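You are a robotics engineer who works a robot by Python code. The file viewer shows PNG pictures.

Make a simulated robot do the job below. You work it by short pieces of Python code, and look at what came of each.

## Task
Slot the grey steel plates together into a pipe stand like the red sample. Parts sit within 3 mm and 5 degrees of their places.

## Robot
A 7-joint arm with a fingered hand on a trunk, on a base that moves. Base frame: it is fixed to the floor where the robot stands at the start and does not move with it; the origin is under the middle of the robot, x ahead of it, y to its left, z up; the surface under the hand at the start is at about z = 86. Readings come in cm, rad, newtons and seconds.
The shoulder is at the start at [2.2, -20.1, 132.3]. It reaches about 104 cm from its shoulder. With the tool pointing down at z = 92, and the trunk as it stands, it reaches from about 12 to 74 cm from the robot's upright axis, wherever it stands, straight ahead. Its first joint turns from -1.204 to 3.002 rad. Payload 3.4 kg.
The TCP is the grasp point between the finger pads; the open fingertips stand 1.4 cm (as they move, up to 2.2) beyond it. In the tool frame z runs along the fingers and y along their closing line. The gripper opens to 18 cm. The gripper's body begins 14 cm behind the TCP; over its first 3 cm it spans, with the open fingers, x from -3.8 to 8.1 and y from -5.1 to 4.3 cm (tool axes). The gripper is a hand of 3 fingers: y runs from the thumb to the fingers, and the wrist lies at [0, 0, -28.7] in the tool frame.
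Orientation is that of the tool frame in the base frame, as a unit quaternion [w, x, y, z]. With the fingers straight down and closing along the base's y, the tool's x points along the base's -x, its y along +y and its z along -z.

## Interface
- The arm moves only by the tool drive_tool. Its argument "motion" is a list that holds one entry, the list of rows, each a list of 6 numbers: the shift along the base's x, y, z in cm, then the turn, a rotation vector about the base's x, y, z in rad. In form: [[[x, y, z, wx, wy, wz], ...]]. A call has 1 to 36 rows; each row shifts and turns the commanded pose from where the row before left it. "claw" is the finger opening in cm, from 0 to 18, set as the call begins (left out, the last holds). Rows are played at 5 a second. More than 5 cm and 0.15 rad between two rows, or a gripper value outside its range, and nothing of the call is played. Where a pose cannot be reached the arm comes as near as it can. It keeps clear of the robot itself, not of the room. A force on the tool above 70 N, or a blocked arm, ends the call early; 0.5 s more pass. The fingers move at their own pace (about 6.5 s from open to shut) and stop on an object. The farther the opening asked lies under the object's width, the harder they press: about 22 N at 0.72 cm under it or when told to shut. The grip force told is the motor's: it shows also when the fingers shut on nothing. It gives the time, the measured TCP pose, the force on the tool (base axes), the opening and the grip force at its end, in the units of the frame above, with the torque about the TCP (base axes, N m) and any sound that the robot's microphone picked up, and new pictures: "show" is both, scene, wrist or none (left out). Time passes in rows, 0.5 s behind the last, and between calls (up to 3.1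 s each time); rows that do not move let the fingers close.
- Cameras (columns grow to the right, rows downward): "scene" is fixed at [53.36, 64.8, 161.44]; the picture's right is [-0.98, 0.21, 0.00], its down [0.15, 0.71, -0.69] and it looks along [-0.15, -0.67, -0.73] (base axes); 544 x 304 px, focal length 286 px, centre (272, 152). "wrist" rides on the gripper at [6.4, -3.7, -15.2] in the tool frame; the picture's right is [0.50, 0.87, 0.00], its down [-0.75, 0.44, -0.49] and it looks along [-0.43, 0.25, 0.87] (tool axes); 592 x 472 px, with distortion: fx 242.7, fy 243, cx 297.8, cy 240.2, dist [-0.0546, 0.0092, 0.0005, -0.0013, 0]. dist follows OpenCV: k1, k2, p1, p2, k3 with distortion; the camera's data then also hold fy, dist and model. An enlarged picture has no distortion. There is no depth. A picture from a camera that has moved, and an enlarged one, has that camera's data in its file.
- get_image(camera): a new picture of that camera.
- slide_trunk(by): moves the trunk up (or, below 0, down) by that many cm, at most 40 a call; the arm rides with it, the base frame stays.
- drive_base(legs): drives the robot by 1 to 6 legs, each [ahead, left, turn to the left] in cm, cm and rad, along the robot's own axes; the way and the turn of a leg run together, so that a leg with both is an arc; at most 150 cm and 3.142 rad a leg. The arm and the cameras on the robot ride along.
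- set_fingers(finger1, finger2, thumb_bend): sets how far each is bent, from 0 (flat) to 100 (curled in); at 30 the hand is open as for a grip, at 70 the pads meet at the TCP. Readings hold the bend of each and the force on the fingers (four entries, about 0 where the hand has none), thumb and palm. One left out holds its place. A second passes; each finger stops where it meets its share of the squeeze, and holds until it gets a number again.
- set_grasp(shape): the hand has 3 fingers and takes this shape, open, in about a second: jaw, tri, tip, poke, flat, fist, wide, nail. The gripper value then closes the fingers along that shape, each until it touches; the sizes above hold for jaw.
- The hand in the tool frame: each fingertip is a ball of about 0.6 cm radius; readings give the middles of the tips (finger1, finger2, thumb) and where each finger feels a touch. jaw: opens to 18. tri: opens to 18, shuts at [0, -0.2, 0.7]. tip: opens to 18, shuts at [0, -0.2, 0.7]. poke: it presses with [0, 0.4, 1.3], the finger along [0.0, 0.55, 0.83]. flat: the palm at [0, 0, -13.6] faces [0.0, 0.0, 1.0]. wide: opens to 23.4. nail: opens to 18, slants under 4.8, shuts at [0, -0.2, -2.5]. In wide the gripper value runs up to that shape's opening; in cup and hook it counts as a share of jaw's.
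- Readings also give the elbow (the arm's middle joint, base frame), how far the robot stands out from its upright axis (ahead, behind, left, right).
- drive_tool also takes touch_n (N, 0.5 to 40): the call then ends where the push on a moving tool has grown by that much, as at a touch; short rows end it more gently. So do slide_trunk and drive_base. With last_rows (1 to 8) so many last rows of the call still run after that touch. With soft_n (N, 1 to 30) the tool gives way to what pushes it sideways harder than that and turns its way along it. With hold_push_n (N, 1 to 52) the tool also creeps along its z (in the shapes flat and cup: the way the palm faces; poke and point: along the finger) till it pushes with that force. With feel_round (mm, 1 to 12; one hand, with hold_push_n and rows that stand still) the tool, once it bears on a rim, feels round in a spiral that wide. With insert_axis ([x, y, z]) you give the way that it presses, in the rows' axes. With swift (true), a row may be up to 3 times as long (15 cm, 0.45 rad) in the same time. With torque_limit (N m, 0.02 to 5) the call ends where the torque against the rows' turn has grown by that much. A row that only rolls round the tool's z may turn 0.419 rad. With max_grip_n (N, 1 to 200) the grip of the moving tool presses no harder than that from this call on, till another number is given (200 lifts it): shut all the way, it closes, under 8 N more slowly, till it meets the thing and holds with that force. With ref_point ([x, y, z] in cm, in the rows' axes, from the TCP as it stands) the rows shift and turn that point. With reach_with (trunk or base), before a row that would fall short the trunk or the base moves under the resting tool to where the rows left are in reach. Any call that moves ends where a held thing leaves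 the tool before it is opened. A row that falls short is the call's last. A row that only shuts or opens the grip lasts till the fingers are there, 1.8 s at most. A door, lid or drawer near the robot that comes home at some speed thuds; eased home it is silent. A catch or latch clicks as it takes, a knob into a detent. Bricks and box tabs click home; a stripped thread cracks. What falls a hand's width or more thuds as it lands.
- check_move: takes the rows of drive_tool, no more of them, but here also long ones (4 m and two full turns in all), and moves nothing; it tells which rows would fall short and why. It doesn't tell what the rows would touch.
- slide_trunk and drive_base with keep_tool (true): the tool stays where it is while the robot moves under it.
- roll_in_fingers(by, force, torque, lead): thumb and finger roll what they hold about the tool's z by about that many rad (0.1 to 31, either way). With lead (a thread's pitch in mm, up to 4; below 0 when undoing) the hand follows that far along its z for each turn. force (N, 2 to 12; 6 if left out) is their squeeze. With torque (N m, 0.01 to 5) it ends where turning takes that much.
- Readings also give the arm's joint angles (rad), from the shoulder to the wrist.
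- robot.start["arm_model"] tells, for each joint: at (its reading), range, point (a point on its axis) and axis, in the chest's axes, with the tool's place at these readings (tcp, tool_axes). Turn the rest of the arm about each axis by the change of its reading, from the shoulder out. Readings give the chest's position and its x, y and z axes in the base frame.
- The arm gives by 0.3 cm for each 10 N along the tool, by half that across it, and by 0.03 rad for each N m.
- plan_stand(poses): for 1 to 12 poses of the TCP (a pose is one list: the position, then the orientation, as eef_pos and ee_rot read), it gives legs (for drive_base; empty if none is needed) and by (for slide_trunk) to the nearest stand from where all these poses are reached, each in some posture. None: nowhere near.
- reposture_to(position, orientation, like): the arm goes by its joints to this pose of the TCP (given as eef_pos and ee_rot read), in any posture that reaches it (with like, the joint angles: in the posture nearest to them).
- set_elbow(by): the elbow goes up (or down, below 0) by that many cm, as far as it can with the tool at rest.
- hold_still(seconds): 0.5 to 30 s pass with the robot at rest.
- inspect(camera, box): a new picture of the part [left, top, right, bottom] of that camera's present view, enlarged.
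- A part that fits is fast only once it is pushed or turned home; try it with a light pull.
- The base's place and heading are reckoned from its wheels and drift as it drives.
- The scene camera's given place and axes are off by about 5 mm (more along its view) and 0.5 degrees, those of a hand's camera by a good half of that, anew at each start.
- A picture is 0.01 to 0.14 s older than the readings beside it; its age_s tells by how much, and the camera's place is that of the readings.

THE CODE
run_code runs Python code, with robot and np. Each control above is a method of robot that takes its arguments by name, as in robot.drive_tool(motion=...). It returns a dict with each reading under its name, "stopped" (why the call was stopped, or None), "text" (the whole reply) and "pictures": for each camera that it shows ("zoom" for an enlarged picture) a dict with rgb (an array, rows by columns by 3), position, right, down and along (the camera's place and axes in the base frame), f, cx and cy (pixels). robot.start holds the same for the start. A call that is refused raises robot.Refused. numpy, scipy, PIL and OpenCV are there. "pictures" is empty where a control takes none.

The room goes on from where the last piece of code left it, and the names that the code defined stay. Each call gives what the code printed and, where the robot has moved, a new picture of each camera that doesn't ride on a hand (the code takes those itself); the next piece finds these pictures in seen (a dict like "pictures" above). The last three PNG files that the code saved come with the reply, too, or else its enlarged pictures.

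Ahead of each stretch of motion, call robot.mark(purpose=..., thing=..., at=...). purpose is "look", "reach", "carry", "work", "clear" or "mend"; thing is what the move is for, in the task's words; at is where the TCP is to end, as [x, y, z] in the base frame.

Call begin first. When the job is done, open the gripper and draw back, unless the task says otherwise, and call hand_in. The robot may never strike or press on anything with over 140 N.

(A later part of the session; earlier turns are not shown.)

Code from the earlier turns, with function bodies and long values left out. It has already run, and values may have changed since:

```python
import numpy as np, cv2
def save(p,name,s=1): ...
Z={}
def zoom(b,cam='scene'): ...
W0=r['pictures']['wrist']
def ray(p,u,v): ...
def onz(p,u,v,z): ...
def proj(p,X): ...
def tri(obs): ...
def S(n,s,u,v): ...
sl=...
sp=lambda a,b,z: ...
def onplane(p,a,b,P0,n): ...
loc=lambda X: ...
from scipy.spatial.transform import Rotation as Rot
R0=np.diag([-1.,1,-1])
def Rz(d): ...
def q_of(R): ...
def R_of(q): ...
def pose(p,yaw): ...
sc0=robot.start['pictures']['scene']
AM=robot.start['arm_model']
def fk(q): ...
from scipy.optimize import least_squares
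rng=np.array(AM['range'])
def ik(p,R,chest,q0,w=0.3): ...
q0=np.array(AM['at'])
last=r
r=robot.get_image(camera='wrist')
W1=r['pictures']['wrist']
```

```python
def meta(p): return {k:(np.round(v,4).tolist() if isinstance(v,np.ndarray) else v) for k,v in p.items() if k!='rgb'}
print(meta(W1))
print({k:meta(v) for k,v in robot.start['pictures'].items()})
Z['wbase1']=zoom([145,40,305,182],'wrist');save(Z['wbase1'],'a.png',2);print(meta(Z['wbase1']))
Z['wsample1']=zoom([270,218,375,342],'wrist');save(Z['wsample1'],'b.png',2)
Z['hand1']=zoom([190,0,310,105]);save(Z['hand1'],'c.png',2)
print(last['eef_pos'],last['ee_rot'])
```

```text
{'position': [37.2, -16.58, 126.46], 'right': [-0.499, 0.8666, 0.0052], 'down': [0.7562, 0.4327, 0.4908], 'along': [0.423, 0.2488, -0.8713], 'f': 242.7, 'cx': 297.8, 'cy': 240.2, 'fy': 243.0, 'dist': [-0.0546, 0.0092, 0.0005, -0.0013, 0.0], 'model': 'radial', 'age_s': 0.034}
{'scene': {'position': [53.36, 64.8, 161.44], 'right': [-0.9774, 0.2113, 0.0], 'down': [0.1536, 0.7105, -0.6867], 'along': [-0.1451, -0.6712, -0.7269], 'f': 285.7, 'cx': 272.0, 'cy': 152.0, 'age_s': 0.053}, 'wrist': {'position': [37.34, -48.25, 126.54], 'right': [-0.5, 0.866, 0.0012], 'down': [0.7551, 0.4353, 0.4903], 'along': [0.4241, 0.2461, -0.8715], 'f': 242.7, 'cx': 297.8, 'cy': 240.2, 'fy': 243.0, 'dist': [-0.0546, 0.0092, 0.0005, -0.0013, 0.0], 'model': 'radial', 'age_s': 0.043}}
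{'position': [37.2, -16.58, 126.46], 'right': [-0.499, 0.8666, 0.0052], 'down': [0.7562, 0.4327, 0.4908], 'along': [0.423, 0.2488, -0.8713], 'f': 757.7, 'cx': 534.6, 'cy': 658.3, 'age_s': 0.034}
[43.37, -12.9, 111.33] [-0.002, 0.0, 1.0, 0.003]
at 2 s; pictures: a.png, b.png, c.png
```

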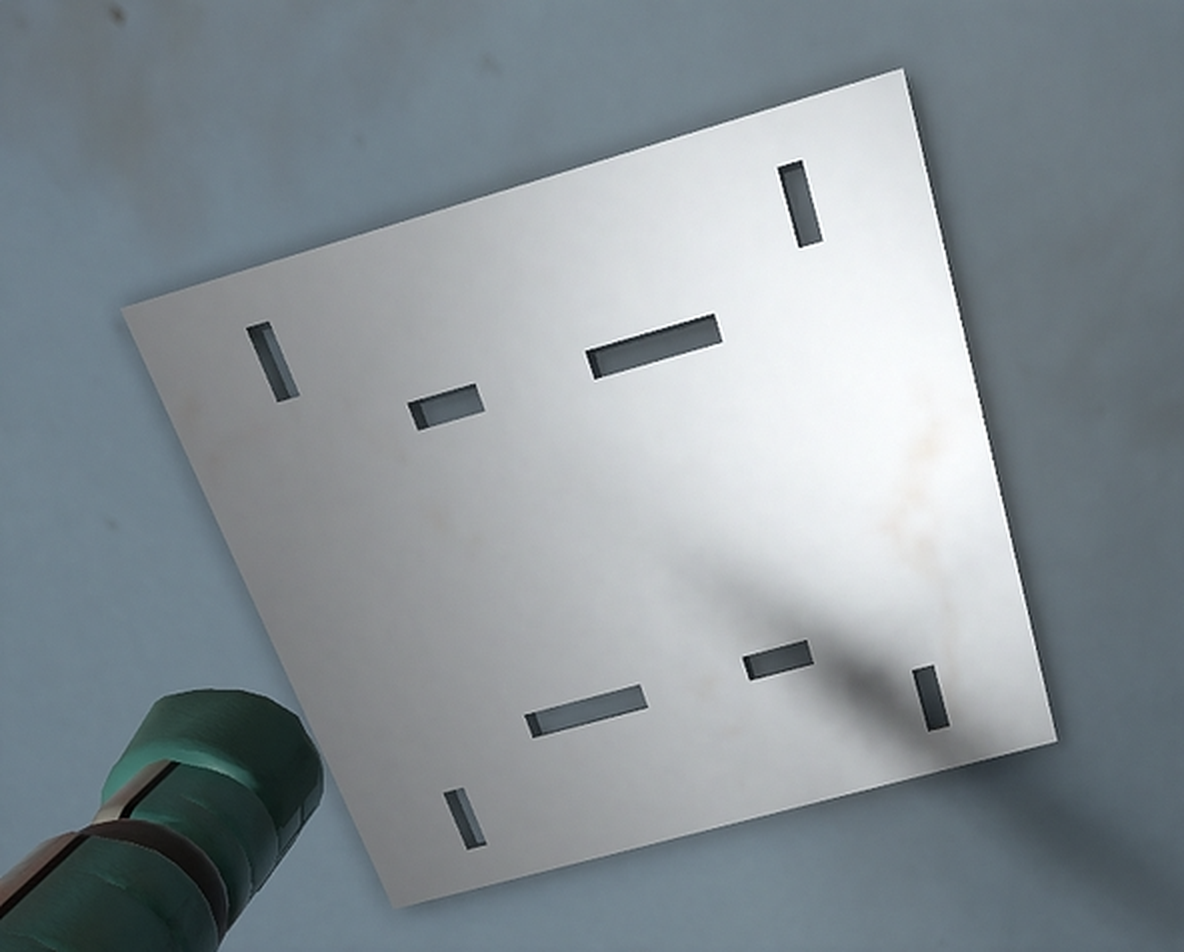

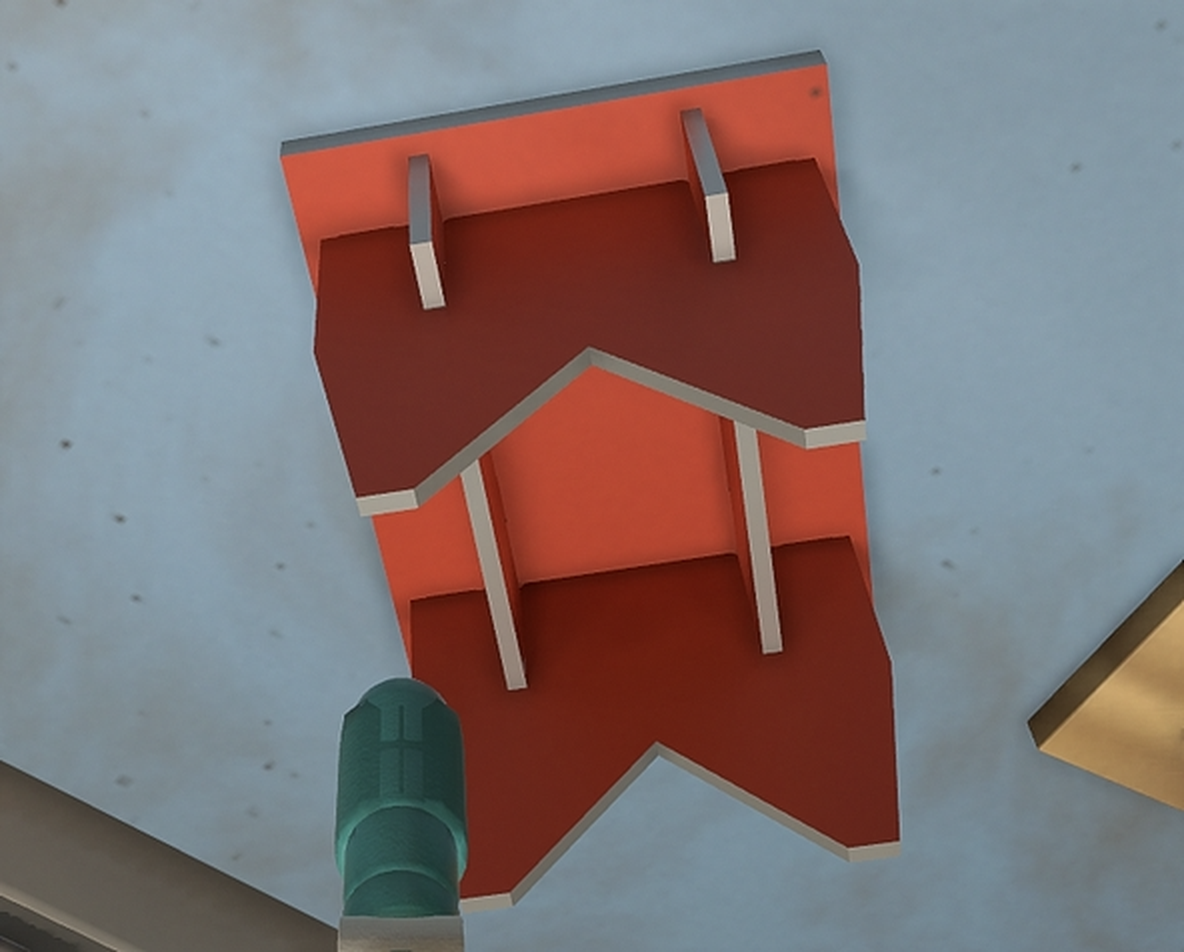

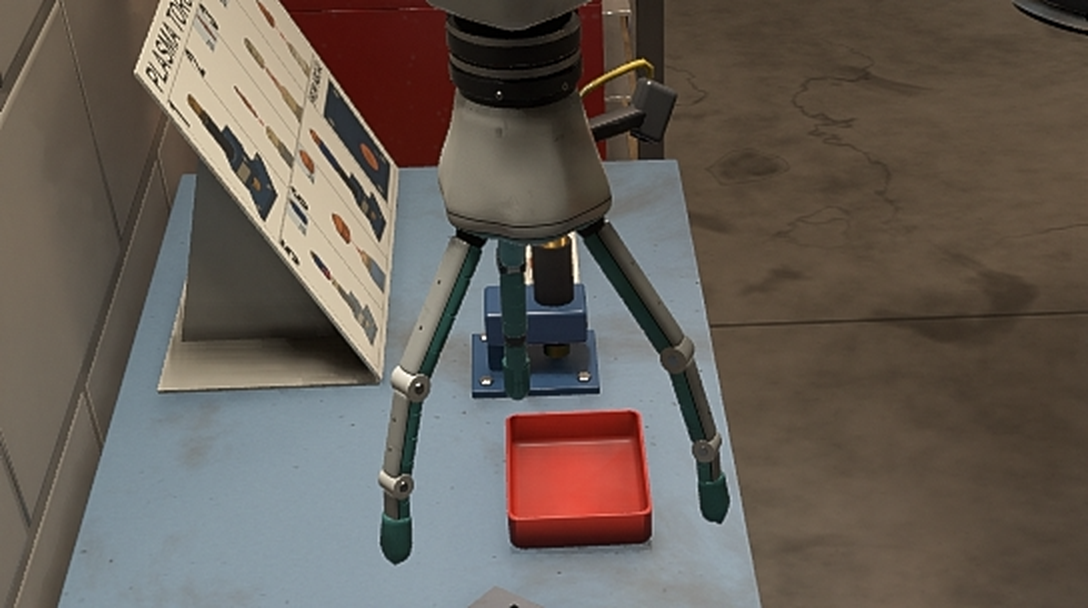

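```python
LOG=[]
def brief(r):
    global last
    last=r;LOG.append({k:v for k,v in r.items() if k!='pictures'})
    R=R_of(r['ee_rot']);e=Rot.from_matrix(R@R0.T).as_euler('zyx',degrees=True)
    print('t',r['clock'],'pos',r['eef_pos'],'yaw,ry,rx',np.round(e,2),'F',r['contact_force'],'T',r['torque'],'w',r['gripper_width'],'ff',r['finger_force'],'stop',r['stopped'])
    print('  tips',r['fingertips'],'forces',r['finger forces'],'q',r['joint angles'])
    std=set(robot.start.keys())
    ex={k:v for k,v in r.items() if k not in std}
    if ex: print('  extra',ex)
def cur(): return np.array(last['eef_pos'],float),R_of(last['ee_rot'])
from scipy.special import comb
def path(P,Ra,Rb,n,rv=None,r0=0.,r1=1.,ease=0.25):
    P=np.array(P,float);m=len(P)-1;t=np.linspace(0,1,400)
    B=sum(comb(m,i)*((1-t)**(m-i)*t**i)[:,None]*P[i] for i in range(m+1))
    L=np.r_[0,np.cumsum(np.linalg.norm(np.diff(B,axis=0),axis=1))]+t*1e-9;L/=L[-1]
    vel=np.minimum(1,np.minimum(t,1-t)/ease+1e-3);s=np.cumsum(vel);s=(s-s[0])/(s[-1]-s[0])
    tt=np.linspace(0,1,n+1);ss=np.interp(tt,t,s)
    X=np.c_[[np.interp(ss,L,B[:,k]) for k in range(3)]].T
    if rv is None: rv=Rot.from_matrix(Rb@Ra.T).as_rotvec()
    sr=np.interp(np.clip((tt-r0)/(r1-r0),0,1),t,s)
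    rows=np.c_[np.diff(X,axis=0),np.diff(sr)[:,None]*rv]
    assert np.linalg.norm(rows[:,:3],axis=1).max()<5 and np.linalg.norm(rows[:,3:],axis=1).max()<0.15,(np.linalg.norm(rows[:,:3],axis=1).max(),np.linalg.norm(rows[:,3:],axis=1).max())
    return rows.tolist()
p,R=cur();tgt=np.array([46.2,30.3,100.]);Rt=Rz(-88.5)@R0
rows=path([p,[44.5,15,111],[46.2,30.3,109],tgt],R,Rt,20)
r=robot.drive_tool(motion=[rows],claw=4.0,show='wrist');brief(r)
W2=r['pictures']['wrist'];save(W2,'w.png',2);print(meta(W2))
```

```text
t 7.5 pos [45.99, 30.86, 100.43] yaw,ry,rx [-88.22   0.49  -0.01] F [0.7, 0.9, -0.3] T [0.03, -0.02, 0.0] w 3.87 ff 0.0 stop None
  tips [[2.33, 1.32, 0.85], [-2.3, 1.3, 0.8], [0.06, -2.67, 0.78]] forces [0.0, 0.1, 0.0, 0.1, 0.0, 0.0] q [1.393, 0.522, -1.464, 2.119, 1.445, -1.669, 1.553]
  extra {"joints allow a turn about the tool's z of": [1.396, -4.538]}
{'position': [42.46, 37.05, 115.54], 'right': [0.8497, 0.5271, -0.007], 'down': [0.4629, -0.7398, 0.4882], 'along': [0.2521, -0.4182, -0.8726], 'f': 242.7, 'cx': 297.8, 'cy': 240.2, 'fy': 243.0, 'dist': [-0.0546, 0.0092, 0.0005, -0.0013, 0.0], 'model': 'radial', 'age_s': 0.045}
at 8 s; pictures: scene, w.png
```

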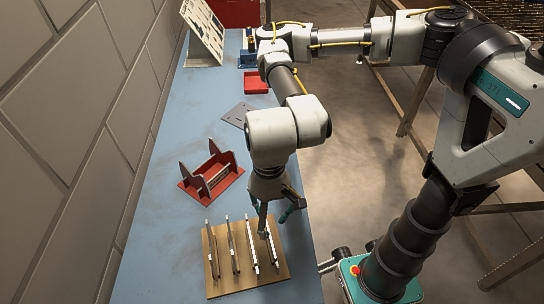

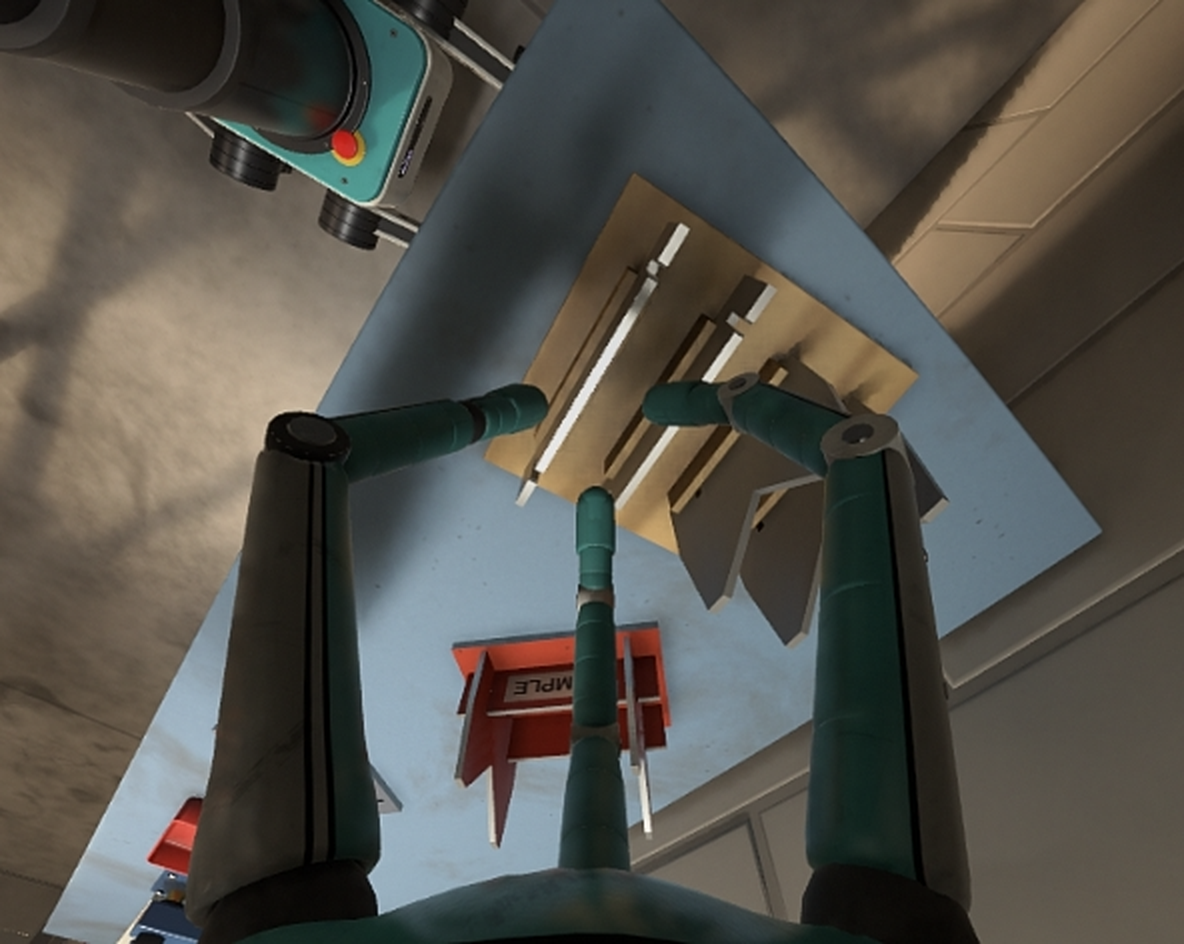

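```python
Z['wrack2']=zoom([235,80,480,330],'wrist');save(Z['wrack2'],'a.png',2);print(meta(Z['wrack2']))
Z['wrack2a']=zoom([290,80,410,190],'wrist');save(Z['wrack2a'],'b.png',2)
Z['wrack2b']=zoom([235,180,345,270],'wrist')
Z['wrack2c']=zoom([325,230,425,330],'wrist')
Z['wsample2']=zoom([220,300,345,430],'wrist')
Z['hand2']=zoom([200,160,340,285]);save(Z['hand2'],'c.png',3)
```

```text
{'position': [42.46, 37.05, 115.54], 'right': [0.8497, 0.5271, -0.007], 'down': [0.4629, -0.7398, 0.4882], 'along': [0.2521, -0.4182, -0.8726], 'f': 441.2, 'cx': 179.4, 'cy': 306.9, 'age_s': 0.045}
at 8 s; pictures: a.png, b.png, c.png
```

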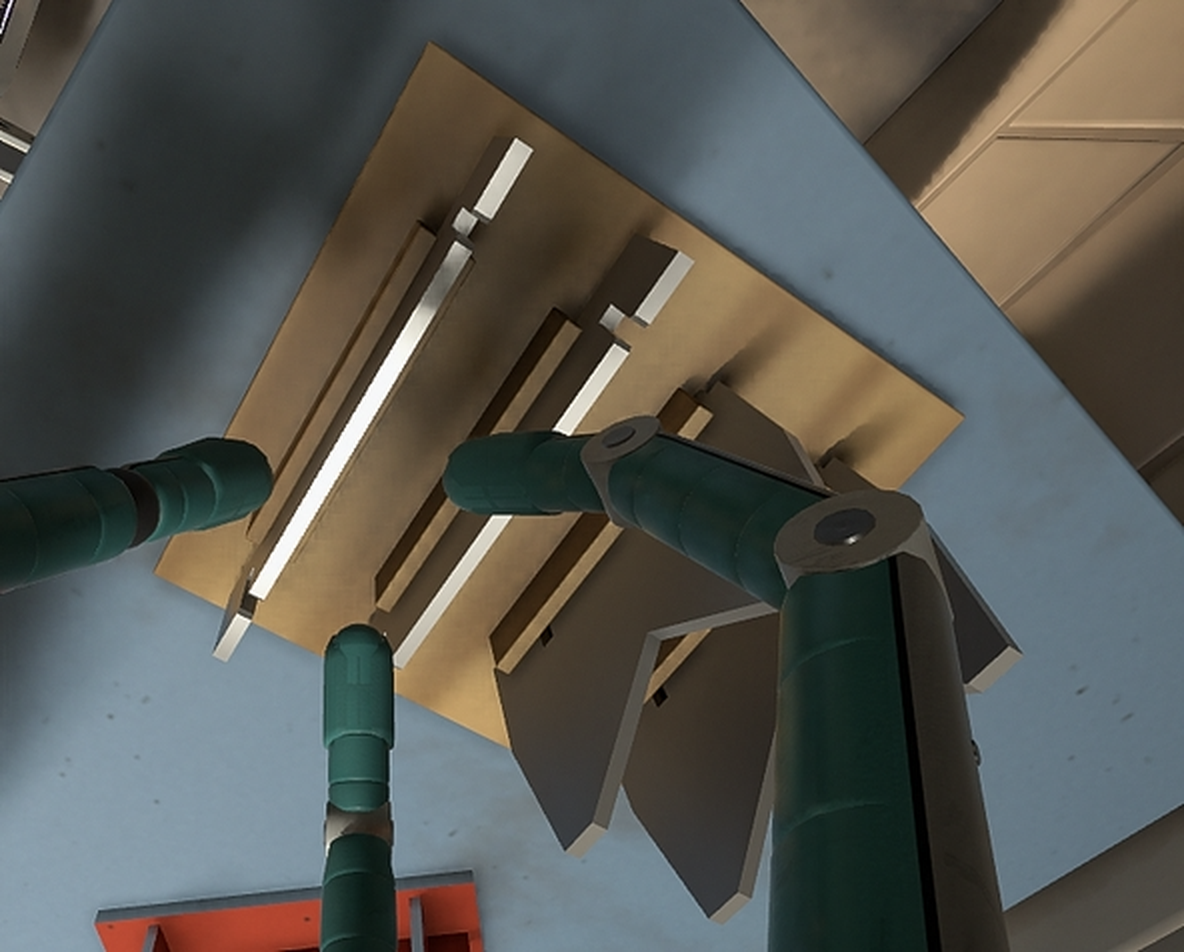

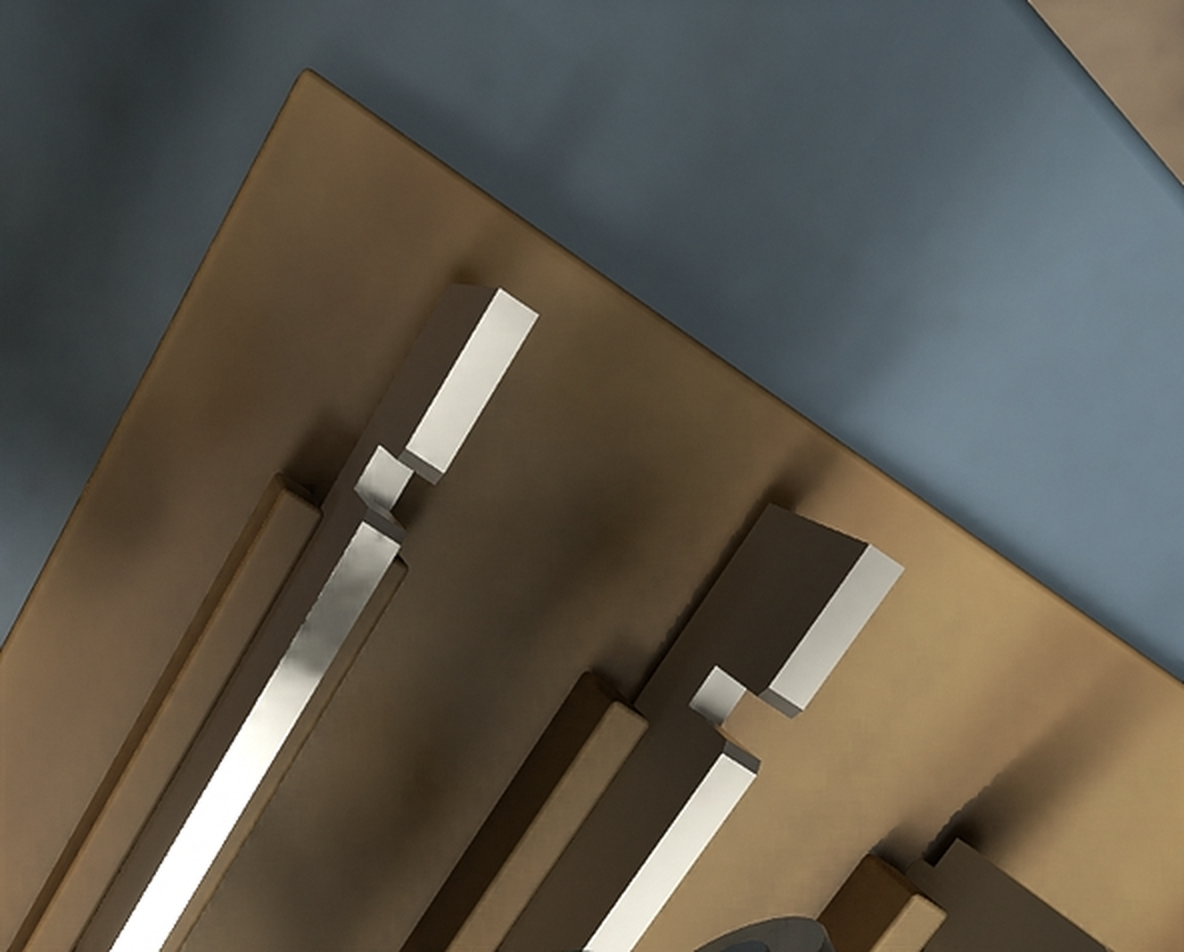

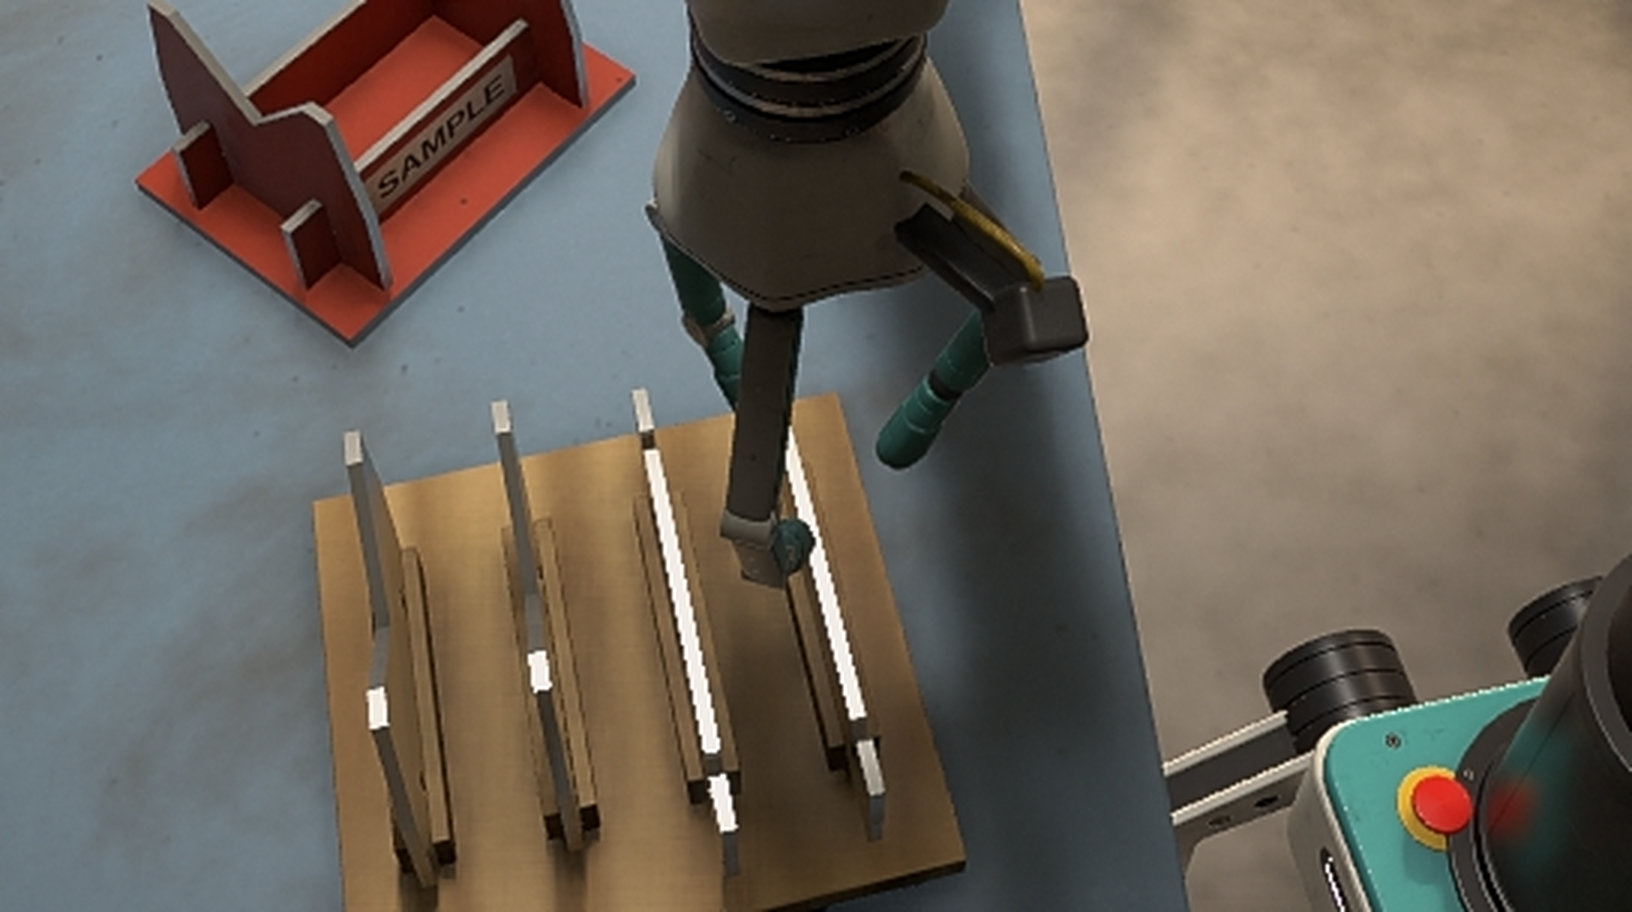

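```python
save(Z['wsample2'],'a.png',2);save(Z['wrack2b'],'b.png',2);save(Z['wrack2c'],'c.png',2)
```

```text
at 8 s; pictures: a.png, b.png, c.png
```

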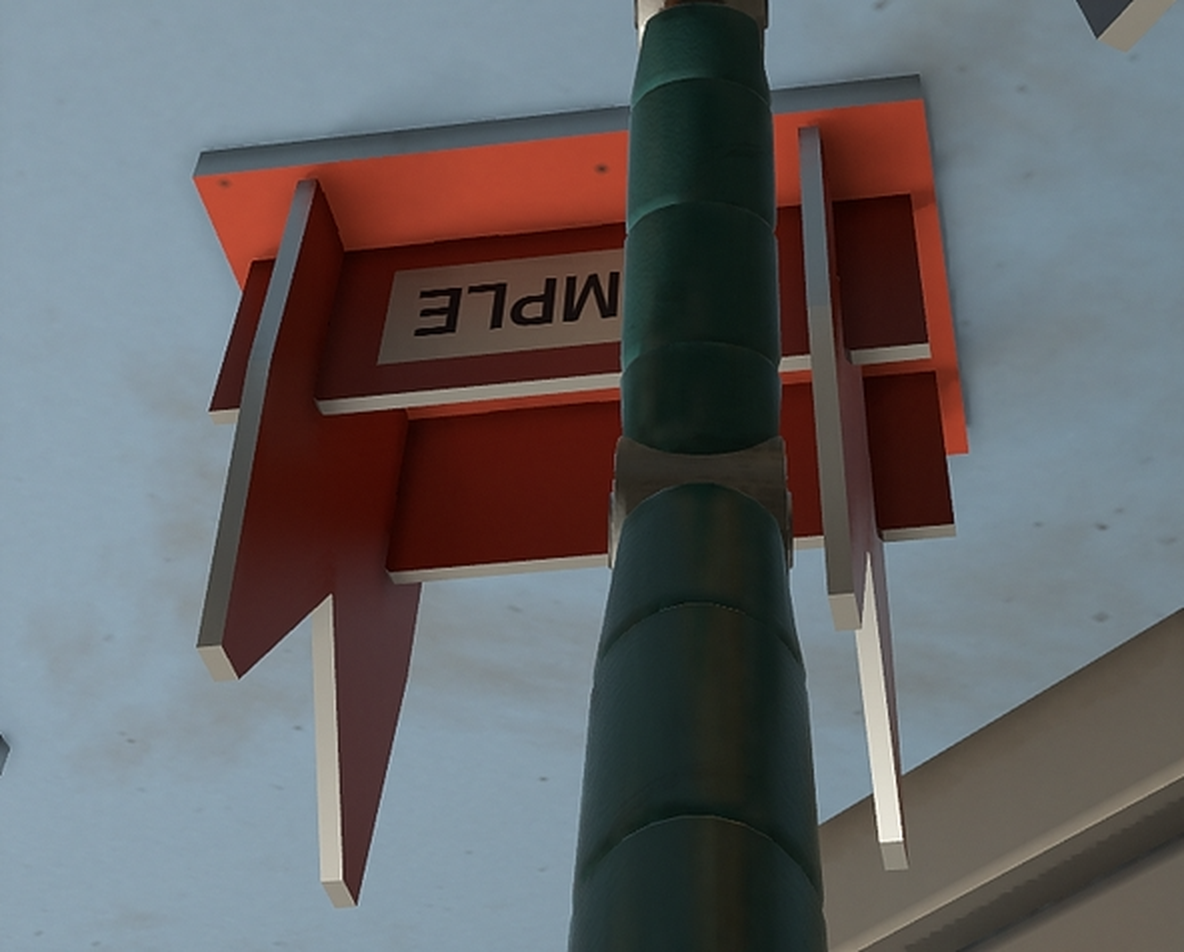

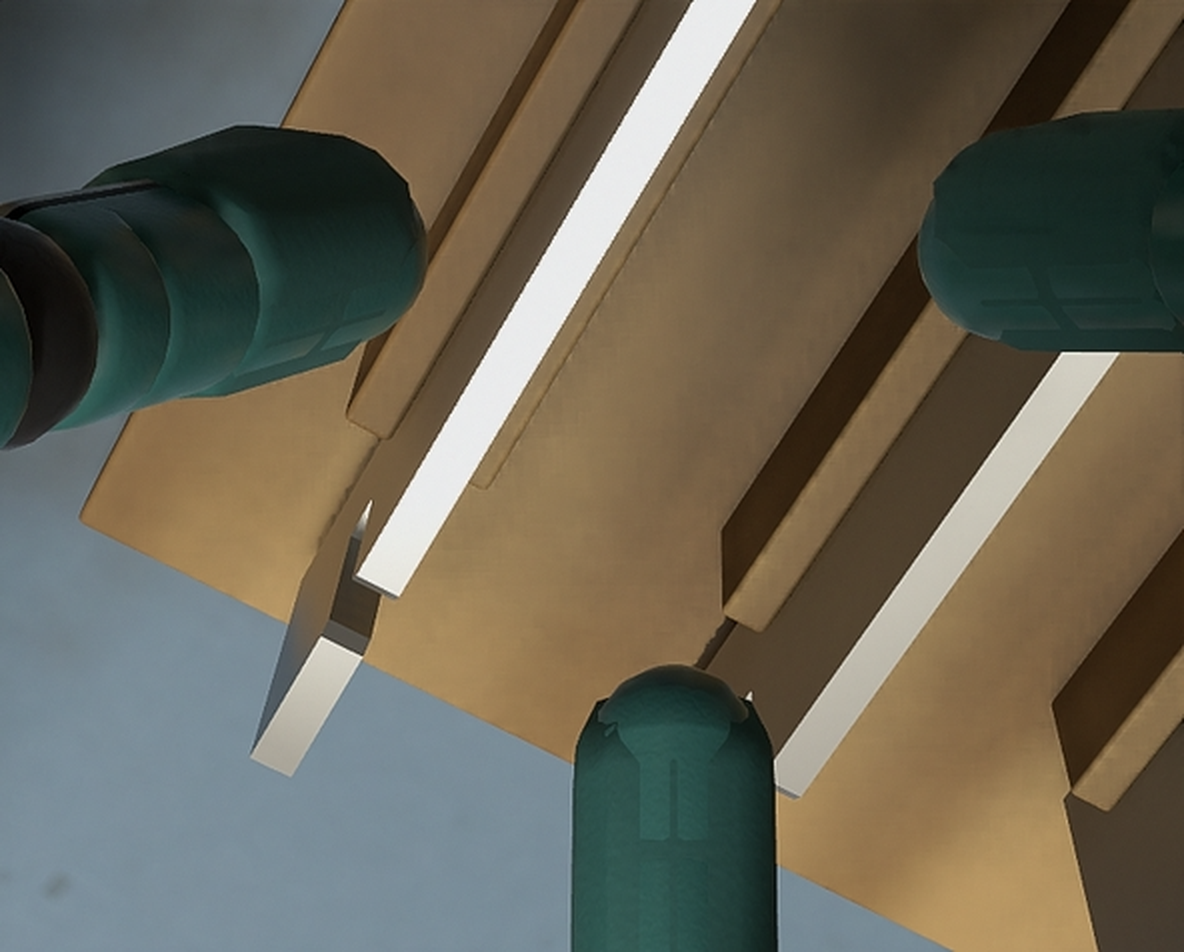

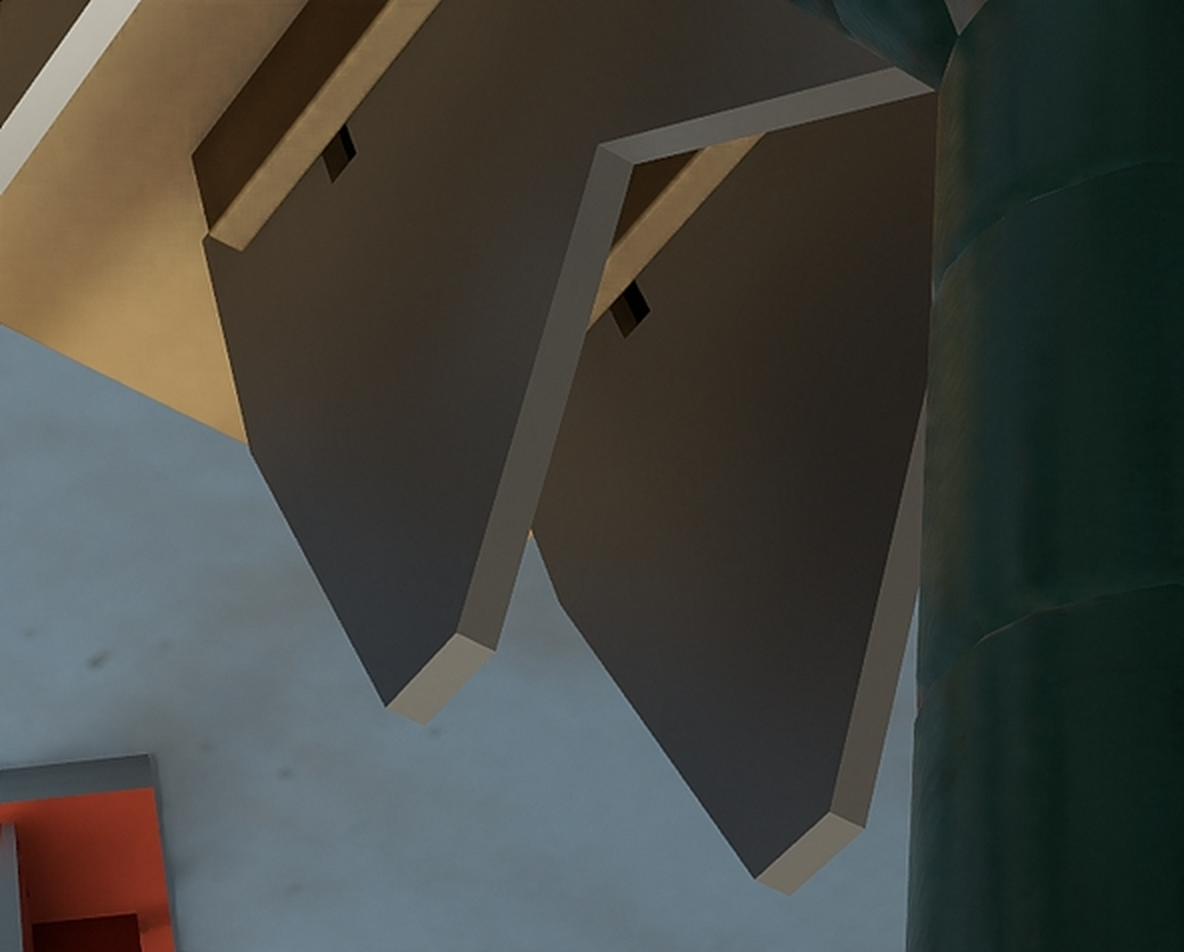

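```python
DM=dict(BL=8.9,BW=6.7,T=.5,TB=.6,RL=8.4,RH=4.2,RV=3.36,CU=6.12,CW=6.2,CH=10.5,CT1=5.2,CT0=4.1,VH=7.,SH=5.,NW=.45,NS=.3,NB=2.1,a0=1.95,a1=3.6,b0=.66,b1=3.67,c0=4.32,c1=5.74,SW=.275)
OB=[]
def ob(img,s,obj,*it):
    for e,uv in it: OB.append((img,obj,compile(e,'e','eval'),(np.array(uv,float)+.5)/s-.5,e))
ob('base',3,'base',('-BL,BW,0',(705,160)),('BL,BW,0',(1311,431)),('BL,-BW,0',(960,762)),('-BL,-BW,0',(331,456)),('BL,-BW,-TB',(959,788)),
 ('-CU,(c0+c1)/2,0',(750,234)),('-(a0+a1)/2,RV,0',(818,322)),('(b0+b1)/2,RV,0',(988,399)),('CU,(c0+c1)/2,0',(1171,423.5)),('-CU,-(c0+c1)/2,0',(472,458)),('-(b0+b1)/2,-RV,0',(655,485)),('(a0+a1)/2,-RV,0',(828,567.5)),('CU,-(c0+c1)/2,0',(902,667.5)))
rect=lambda u0,u1,v1,v0:[f'{u0},{v1},0',f'{u1},{v1},0',f'{u1},{v0},0',f'{u0},{v0},0']
SL={'s1':rect('-CU-SW','-CU+SW','c1','c0'),'s2':rect('-a1','-a0','RV+SW','RV-SW'),'s3':rect('b0','b1','RV+SW','RV-SW'),'s4':rect('CU-SW','CU+SW','c1','c0'),
's5':rect('-CU-SW','-CU+SW','-c0','-c1'),'s6':rect('-b1','-b0','-RV+SW','-RV-SW'),'s7':rect('a0','a1','-RV+SW','-RV-SW'),'s8':rect('CU-SW','CU+SW','-c0','-c1')}
for k in SL: ob('wbase',2,'base',*zip(SL[k],sl[k]))
ob('wbase',2,'base',('-BL,BW,0',(77,292)),('-BL,-BW,0',(176,897)),('BL,-BW,0',(1057,725)))
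sl1={'s1':[(246,328),(269,322),(299,395),(277,402)],'s2':[(407,403),(475,384),(485,410),(418,430)],'s3':[(585,351),(714,314),(722,342),(595,379)],'s4':[(778,167),(802,160),(823,240),(799,247)],
's5':[(444,793),(464,788),(487,844),(468,849)],'s6':[(525,714),(640,684),(648,707),(533,737)],'s7':[(742,657),(807,640),(814,663),(750,680)],'s8':[(912,670),(934,665),(950,726),(928,731)]}
for k in SL: ob('wbase1',2,'base',*zip(SL[k],sl1[k]))
ob('wbase1',2,'base',('-BL,BW,0',(121,309)),('BL,BW,0',(903,68)),('BL,-BW,0',(1057,741)),('-BL,-BW,0',(394,909)))
ob('wsample1',2,'sam',('BL,-BW,0',(826,64)),('BL,BW,0',(281,157)),('BL,-BW,-TB',(821,50)),('BL,BW,-TB',(282,142)),('RL,-RV+T/2,RH',(705,195)),('RL,-RV-T/2,RH',(727,193)),('RL,RV+T/2,RH',(410,244)),('RL,RV-T/2,RH',(431,242)),
 ('CU+T/2,CT1,CH',(356,498)),('CU+T/2,CT0,CH',(414,490)),('CU+T/2,-CT0,CH',(804,430)),('CU+T/2,-CT1,CH',(863,421)),('CU+T/2,0,VH',(589,347)),('CU-T/2,CT1,CH',(361,517)),('CU-T/2,-CT1,CH',(865,440)),
 ('-CU+T/2,-CT1,CH',(899,841)),('-CU-T/2,-CT1,CH',(899,855)),('-CU-T/2,-CT0,CH',(849,862)),('-CU-T/2,CT0,CH',(513,906)),('-CU+T/2,0,VH',(657,742)),('CU+T/2,CW,0',(321,240)),('CU+T/2,-CW,0',(814,158)),('CU+T/2,CW,SH',(314,351)),('CU+T/2,-CW,SH',(859,265)))
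ob('wsample2',2,'sam',('BL,-BW,0',(193,177)),('BL,-BW,-TB',(201,152)),('-BL,-BW,0',(922,98)),('-BL,-BW,-TB',(918,74)),('-BL,BW,0',(968,453)),('CU+T/2,-CT1,CH',(197,647)),('CU-T/2,-CT1,CH',(220,645)),('CU-T/2,-CT0,CH',(239,679)),('CU-T/2,CT1,CH',(357,906)),('CU+T/2,CT1,CH',(336,908)),('CU-T/2,0,VH',(331,595)),
 ('-CU+T/2,-CT1,CH',(830,595)),('-CU-T/2,-CT1,CH',(853,593)),('-CU+T/2,CT1,CH',(887,870)),('-CU-T/2,CT1,CH',(908,868)),('-RL,-RV-T/2,RH',(928,343)),('-RL,RV+T/2,RH',(956,535)),('RL,-RV-T/2,RH',(209,411)),('-RL,-RV-T/2,0',(910,194)))
ob('sample',3,'sam',('-BL,BW,0',(427,607)),('-BL,-BW,0',(745,842)),('BL,-BW,0',(1161,453)),('-CU-T/2,CT1,CH',(445,350)),('-CU-T/2,-CT1,CH',(706,529)),('-CU-T/2,0,VH',(609,526)),('CU-T/2,CT1,CH',(769,103)),('CU-T/2,-CT1,CH',(1023,257)),('CU-T/2,0,VH',(912,270)))
e6=['RL,T/2,RH','RL,-T/2,RH','CU+NW,T/2,RH','CU+NW,-T/2,RH','CU-NW,T/2,RH','CU-NW,-T/2,RH','CU+NS,T/2,NB','CU-NS,T/2,NB','RL,T/2,0']
ob('wrack2a',2,'r1',*zip(e6,[(499,288),(539,315),(406,449),(444,474),(363,521),(401,545),(380,446),(356,485),(455,284)]))
ob('wrack2a',2,'r2',*zip(e6,[(868,543),(904,568),(769,687),(804,711),(723,753),(757,776),(716,666),(689,705),(773,504)]))
ob('wrack2b',2,'r1',('-RL,T/2,RH',(250,757)),('-RL,-T/2,RH',(291,778)),('-CU-NW,T/2,RH',(322,636)),('-CU-NW,-T/2,RH',(363,657)),('-CU+NW,T/2,RH',(357,575)),('-CU+NW,-T/2,RH',(399,596)))
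ob('wrack2b',2,'r2',('-CU+NW,-T/2,RH',(800,795)))
e4=['-CT1,T/2,CH','-CT1,-T/2,CH','-CT0,T/2,CH','-CT0,-T/2,CH']
ob('wrack2c',2,'k1',*zip(e4,[(386,707),(425,727),(457,631),(496,651)]),('0,T/2,VH',(598,145)),('0,-T/2,VH',(634,164)),('CT0,T/2,CH',(897,67)))
ob('wrack2a',2,'k1',('CW,T/2,0',(958,838)))
ob('wrack2c',2,'k2',*zip(e4,[(755,879),(790,897),(831,810),(866,828)]))
ob('wrack2',2,'k2',('CT1,T/2,CH',(1009,644)),('CT1,-T/2,CH',(1023,654)))
for o,L,H,a,b,c,d in [('r1','RL','RH',(984,62),(738,281),(1121,600),(1068,449)),('r2','RL','RH',(823,95),(584,377),(934,645),(912,534)),('k1','CT1','CH',(648,110),(689,699),(702,469),(901,788)),('k2','CT1','CH',(463,148),(535,779),(498,516),(745,861))]:
    ob('rack',3,o,(f'-{L},0,{H}',a),(f'{L},0,{H}',c));ob('wrack',2,o,(f'-{L},0,{H}',b),(f'{L},0,{H}',d))
VIEW=dict(base='S',rack='S',sample='S',wbase='v0',wrack='v0',wbase1='v1',wsample1='v1',wrack2='v2',wrack2a='v2',wrack2b='v2',wrack2c='v2',wsample2='v2')
def camR(p):
    U,_,V=np.linalg.svd(np.array([p['right'],p['down'],p['along']]).T);return U@V
def corr(p,c,d=None,off=0):
    R=camR(p);t=np.array(p['position'])+R@c[:3];R=R@Rot.from_rotvec(c[3:]).as_matrix()
    if d is not None: t=t+d[:3];R=Rot.from_rotvec(d[3:]).as_matrix()@R
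    q=dict(p);q.update(position=t,right=R[:,0],down=R[:,1],along=R[:,2],cx=p['cx']+off,cy=p['cy']+off);return q
PAR=dict(dims=np.array(list(DM.values())),z=np.array([86.8,87.5]),base=np.array([43.66,-25.2,133.3]),sam=np.array([60.5,2.8,220.6]),r1=np.array([46.2,30.3,91.5,0]),r2=np.array([51.3,30.4,91.5,0]),k1=np.array([56.3,30.5,91.5,0]),k2=np.array([61.3,30.6,91.5,0]),S=np.zeros(6),Wm=np.zeros(6),v0=np.zeros(6),v1=np.zeros(6),v2=np.zeros(6))
def pack(P): return np.concatenate(list(P.values()))
def unpack(x,P):
    o={};i=0
    for k,v in P.items(): o[k]=x[i:i+len(v)];i+=len(v)
    return o
def objT(P,o):
    a=P[o];R=Rz(a[2])
    if len(a)>3: R=R@Rot.from_euler('x',a[3],degrees=True).as_matrix()
    return R,np.array([a[0],a[1],P['z'][0 if len(a)==3 else 1]])
def resid(x,detail=False):
    P=unpack(x,PAR);D_=dict(zip(DM,P['dims']))
    cams={k:(corr(Z[k],P['S'],off=-.5) if v=='S' else corr(Z[k],P['Wm'],P[v],off=-.5)) for k,v in VIEW.items()}
    Ts={o:objT(P,o) for o in set(b[1] for b in OB)}
    out=[]
    for img,o,e,uv,s in OB:
        R,t=Ts[o];out.append(proj(cams[img],R@np.array(eval(e,{},D_))+t)[0]-uv)
    out=np.array(out)
    if detail: return out
    pr=[P['S']/np.r_[.4,.4,.7,[.007]*3],P['Wm']/np.r_[[.25]*3,[.004]*3],P['v0']/np.r_[.6,.6,.05,.002,.002,.01]]+[P[v]/np.r_[[.05]*3,[.0015]*3] for v in P if v[0]=='v' and v!='v0']+[[P[o][3]/1.] for o in ['r1','r2','k1','k2']]
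    return np.r_[out.ravel()/.5,np.concatenate(pr)]
s=least_squares(resid,pack(PAR),loss='soft_l1',f_scale=2,x_scale='jac');PAR=unpack(s.x,PAR)
sd=unpack(np.sqrt(np.diag(np.linalg.inv(s.jac.T@s.jac))),PAR)
np.set_printoptions(precision=4,suppress=True,linewidth=150)
for k in PAR:
    if k!='dims':print(k,PAR[k],sd[k])
DM=dict(zip(DM,PAR['dims']));print({k:round(float(v),3) for k,v in DM.items()})
o=resid(s.x,True);print(o.std())
for b,e in zip(OB,o):
    if np.abs(e).max()>1:print(b[0],b[1],b[4],e)
```

```text
z [86.4353 87.5538] [0.2791 0.2741]
base [ 43.6431 -24.879  133.3289] [0.1509 0.157  0.1709]
sam [ 60.1469   3.0184 220.7242] [0.066  0.0624 0.1747]
r1 [46.136  30.362  91.5486 -0.5477] [0.1184 0.1299 0.1727 0.2031]
r2 [51.1186 30.4971 91.4977 -0.588 ] [0.1056 0.1238 0.1786 0.2144]
k1 [56.1032 30.6181 91.8387 -0.3275] [0.0976 0.1187 0.2373 0.1948]
k2 [61.1475 30.7657 91.5788 -0.5643] [0.1836 0.116  0.2053 0.8692]
S [ 0.2685  0.0627  0.8486 -0.0021 -0.0014 -0.0038] [0.201  0.1901 0.3354 0.0009 0.0022 0.0024]
Wm [ 0.0642 -0.0234 -0.1141  0.0014 -0.0029  0.0006] [0.1221 0.1824 0.2188 0.0011 0.0017 0.0026]
v0 [-0.0637  0.1349  0.0398  0.0005 -0.0009  0.0008] [0.1256 0.1542 0.0417 0.0011 0.0014 0.0012]
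v1 [ 0.0007 -0.0043 -0.0323  0.0006 -0.0005  0.0012] [0.0494 0.0495 0.0382 0.0011 0.0011 0.0013]
v2 [ 0.004   0.0043 -0.0028  0.001   0.0014 -0.0016] [0.0495 0.0497 0.0426 0.0011 0.0011 0.0013]
{'BL': 8.972, 'BW': 6.778, 'T': 0.497, 'TB': 0.785, 'RL': 8.384, 'RH': 4.196, 'RV': 3.39, 'CU': 6.185, 'CW': 6.291, 'CH': 10.487, 'CT1': 5.176, 'CT0': 3.954, 'VH': 6.513, 'SH': 4.979, 'NW': 0.425, 'NS': 0.264, 'NB': 1.982, 'a0': 1.972, 'a1': 3.623, 'b0': 0.672, 'b1': 3.713, 'c0': 4.373, 'c1': 5.807, 'SW': 0.272}
3.015460356755549
wsample2 sam -CU+T/2,-CT1,CH [-1.5006 -0.0187]
sample sam -CU-T/2,0,VH [-2.4658  0.4453]
wrack2a r1 CU-NS,T/2,NB [0.0264 1.4963]
wrack2a r1 RL,T/2,0 [-1.0315  0.4097]
wrack2a r2 RL,T/2,RH [1.1207 0.3744]
wrack2c k1 CT0,T/2,CH [ 56.5556 -15.2929]
wrack2 k2 CT1,T/2,CH [-0.329   1.2166]
at 8 s; pictures: none, as the robot has not moved
```

```python
OB[:]=[b for b in OB if not (b[0]=='wrack2c' and b[4]=='CT0,T/2,CH') and not (b[0]=='sample' and 'VH' in b[4])]
def resid2(x):
    P=unpack(x,PAR);return np.r_[resid(x),[P[o][3]/.1 for o in ['r1','r2','k1','k2']],(P['dims'][0]-9)/.01]
s=least_squares(resid2,pack(PAR),loss='soft_l1',f_scale=2,x_scale='jac');PAR=unpack(s.x,PAR)
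sd=unpack(np.sqrt(np.diag(np.linalg.inv(s.jac.T@s.jac))),PAR)
for k in PAR:
    if k!='dims':print(k,PAR[k],sd[k])
DM=dict(zip(DM,PAR['dims']));print({k:round(float(v),3) for k,v in DM.items()})
o=resid(s.x,True);print(o.std())
for k in VIEW: print(k,np.mean([e for b,e in zip(OB,o) if b[0]==k],axis=0))
for W,rr in [(W0,robot.start),(W1,dict(eef_pos=[43.37,-12.9,111.33],ee_rot=[-.002,0,1,.003])),(W2,last)]:
    R=R_of(rr['ee_rot']);print(R.T@(W['position']-np.array(rr['eef_pos'])),Rot.from_matrix(R.T@camR(W)).as_rotvec())
```

```text
z [86.3331 87.4863] [0.2452 0.2451]
base [ 43.5901 -24.9596 133.3221] [0.1182 0.0947 0.1704]
sam [ 60.1545   3.0223 220.7104] [0.0619 0.0601 0.1739]
r1 [46.0612 30.4386 91.5486 -0.093 ] [0.0896 0.0871 0.172  0.1023]
r2 [51.0548 30.5763 91.481  -0.0837] [0.0886 0.0778 0.1777 0.103 ]
k1 [56.043  30.7149 91.5385  0.0041] [0.0886 0.0706 0.1978 0.0868]
k2 [61.0368 30.8561 91.5888 -0.007 ] [0.0908 0.066  0.2038 0.0994]
S [ 0.3228  0.1332  0.6723 -0.0018 -0.0013 -0.0036] [0.1818 0.1891 0.2114 0.0008 0.0021 0.0024]
Wm [ 0.0503 -0.0928 -0.1672  0.0015 -0.0026  0.0007] [0.1213 0.1343 0.2123 0.0011 0.0017 0.0026]
v0 [-0.099   0.0315  0.0365  0.0007 -0.0018  0.0005] [0.126  0.0718 0.04   0.0011 0.0015 0.0012]
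v1 [ 0.0003 -0.0069 -0.025   0.0006 -0.0007  0.001 ] [0.0494 0.0494 0.0349 0.0011 0.0012 0.0012]
v2 [ 0.0051  0.0063 -0.0064  0.0018  0.0015 -0.0013] [0.0495 0.0496 0.0373 0.0012 0.0011 0.0012]
{'BL': 8.999, 'BW': 6.799, 'T': 0.498, 'TB': 0.796, 'RL': 8.407, 'RH': 4.191, 'RV': 3.401, 'CU': 6.203, 'CW': 6.304, 'CH': 10.51, 'CT1': 5.196, 'CT0': 3.988, 'VH': 6.53, 'SH': 4.986, 'NW': 0.426, 'NS': 0.264, 'NB': 2.027, 'a0': 1.978, 'a1': 3.634, 'b0': 0.674, 'b1': 3.724, 'c0': 4.387, 'c1': 5.825, 'SW': 0.273}
0.31331057322088157
base [ 0.006  -0.0023]
rack [0.044  0.0373]
sample [-0.097  -0.0446]
wbase [0.0014 0.013 ]
wrack [ 0.0393 -0.0422]
wbase1 [-0.0035 -0.0034]
wsample1 [0.0024 0.0093]
wrack2 [0.1936 0.6373]
wrack2a [-0.0822  0.0082]
wrack2b [ 0.0137 -0.0002]
wrack2c [ 0.0334 -0.0172]
wsample2 [-0.0306 -0.0191]
[  6.1601  -3.78   -15.0677] [-0.466  -0.2688  1.0232]
[  6.2305  -3.5892 -15.127 ] [-0.4641 -0.2707  1.0237]
[  6.2988  -3.4638 -15.0803] [-0.4663 -0.2688  1.0227]
at 8 s; pictures: none, as the robot has not moved
```

```python
def partgrasp(o,z):
    a=PAR[o];R=Rz(a[2]-180)@R0
    return np.array([a[0],a[1],z])+0.28*R[:,1],R
tgt,Rt=partgrasp('r1',91.3);print(tgt)
p,R=cur()
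rows=path([p,tgt+[0,0,4],tgt],R,Rt,8,r1=.7)
r=robot.drive_tool(motion=[rows],claw=3.4,show='wrist');brief(r)
W3=r['pictures']['wrist'];print(meta(W3))
Z['g1a']=zoom([290,20,450,200],'wrist');save(Z['g1a'],'a.png',2);print(meta(Z['g1a']))
Z['g1b']=zoom([210,210,350,340],'wrist');save(Z['g1b'],'b.png',2)
save(W3,'w.png',2)
```

```text
[46.3411 30.4461 91.3   ]
t 9.6 pos [46.36, 30.61, 91.34] yaw,ry,rx [-88.87  -0.    -0.16] F [-0.7, 0.3, 0.0] T [-0.01, 0.0, 0.0] w 3.18 ff 0.0 stop None
  tips [[2.04, 1.23, 0.71], [-2.02, 1.07, 0.7], [0.04, -2.3, 0.79]] forces [0.0, 0.0, 0.0, 0.0, 0.1, 0.0] q [1.276, 0.52, -1.581, 2.061, 1.262, -1.557, 1.524]
  extra {"joints allow a turn about the tool's z of": [1.571, -4.538]}
{'position': [42.72, 36.79, 106.34], 'right': [0.8551, 0.5184, -0.0004], 'down': [0.4513, -0.7439, 0.4929], 'along': [0.2552, -0.4217, -0.8701], 'f': 242.7, 'cx': 297.8, 'cy': 240.2, 'fy': 243.0, 'dist': [-0.0546, 0.0092, 0.0005, -0.0013, 0.0], 'model': 'radial', 'age_s': 0.035}
{'position': [42.72, 36.79, 106.34], 'right': [0.8551, 0.5184, -0.0004], 'down': [0.4513, -0.7439, 0.4929], 'along': [0.2552, -0.4217, -0.8701], 'f': 595.8, 'cx': 106.1, 'cy': 574.8, 'age_s': 0.035}
at 10 s; pictures: scene, a.png, b.png, w.png
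```

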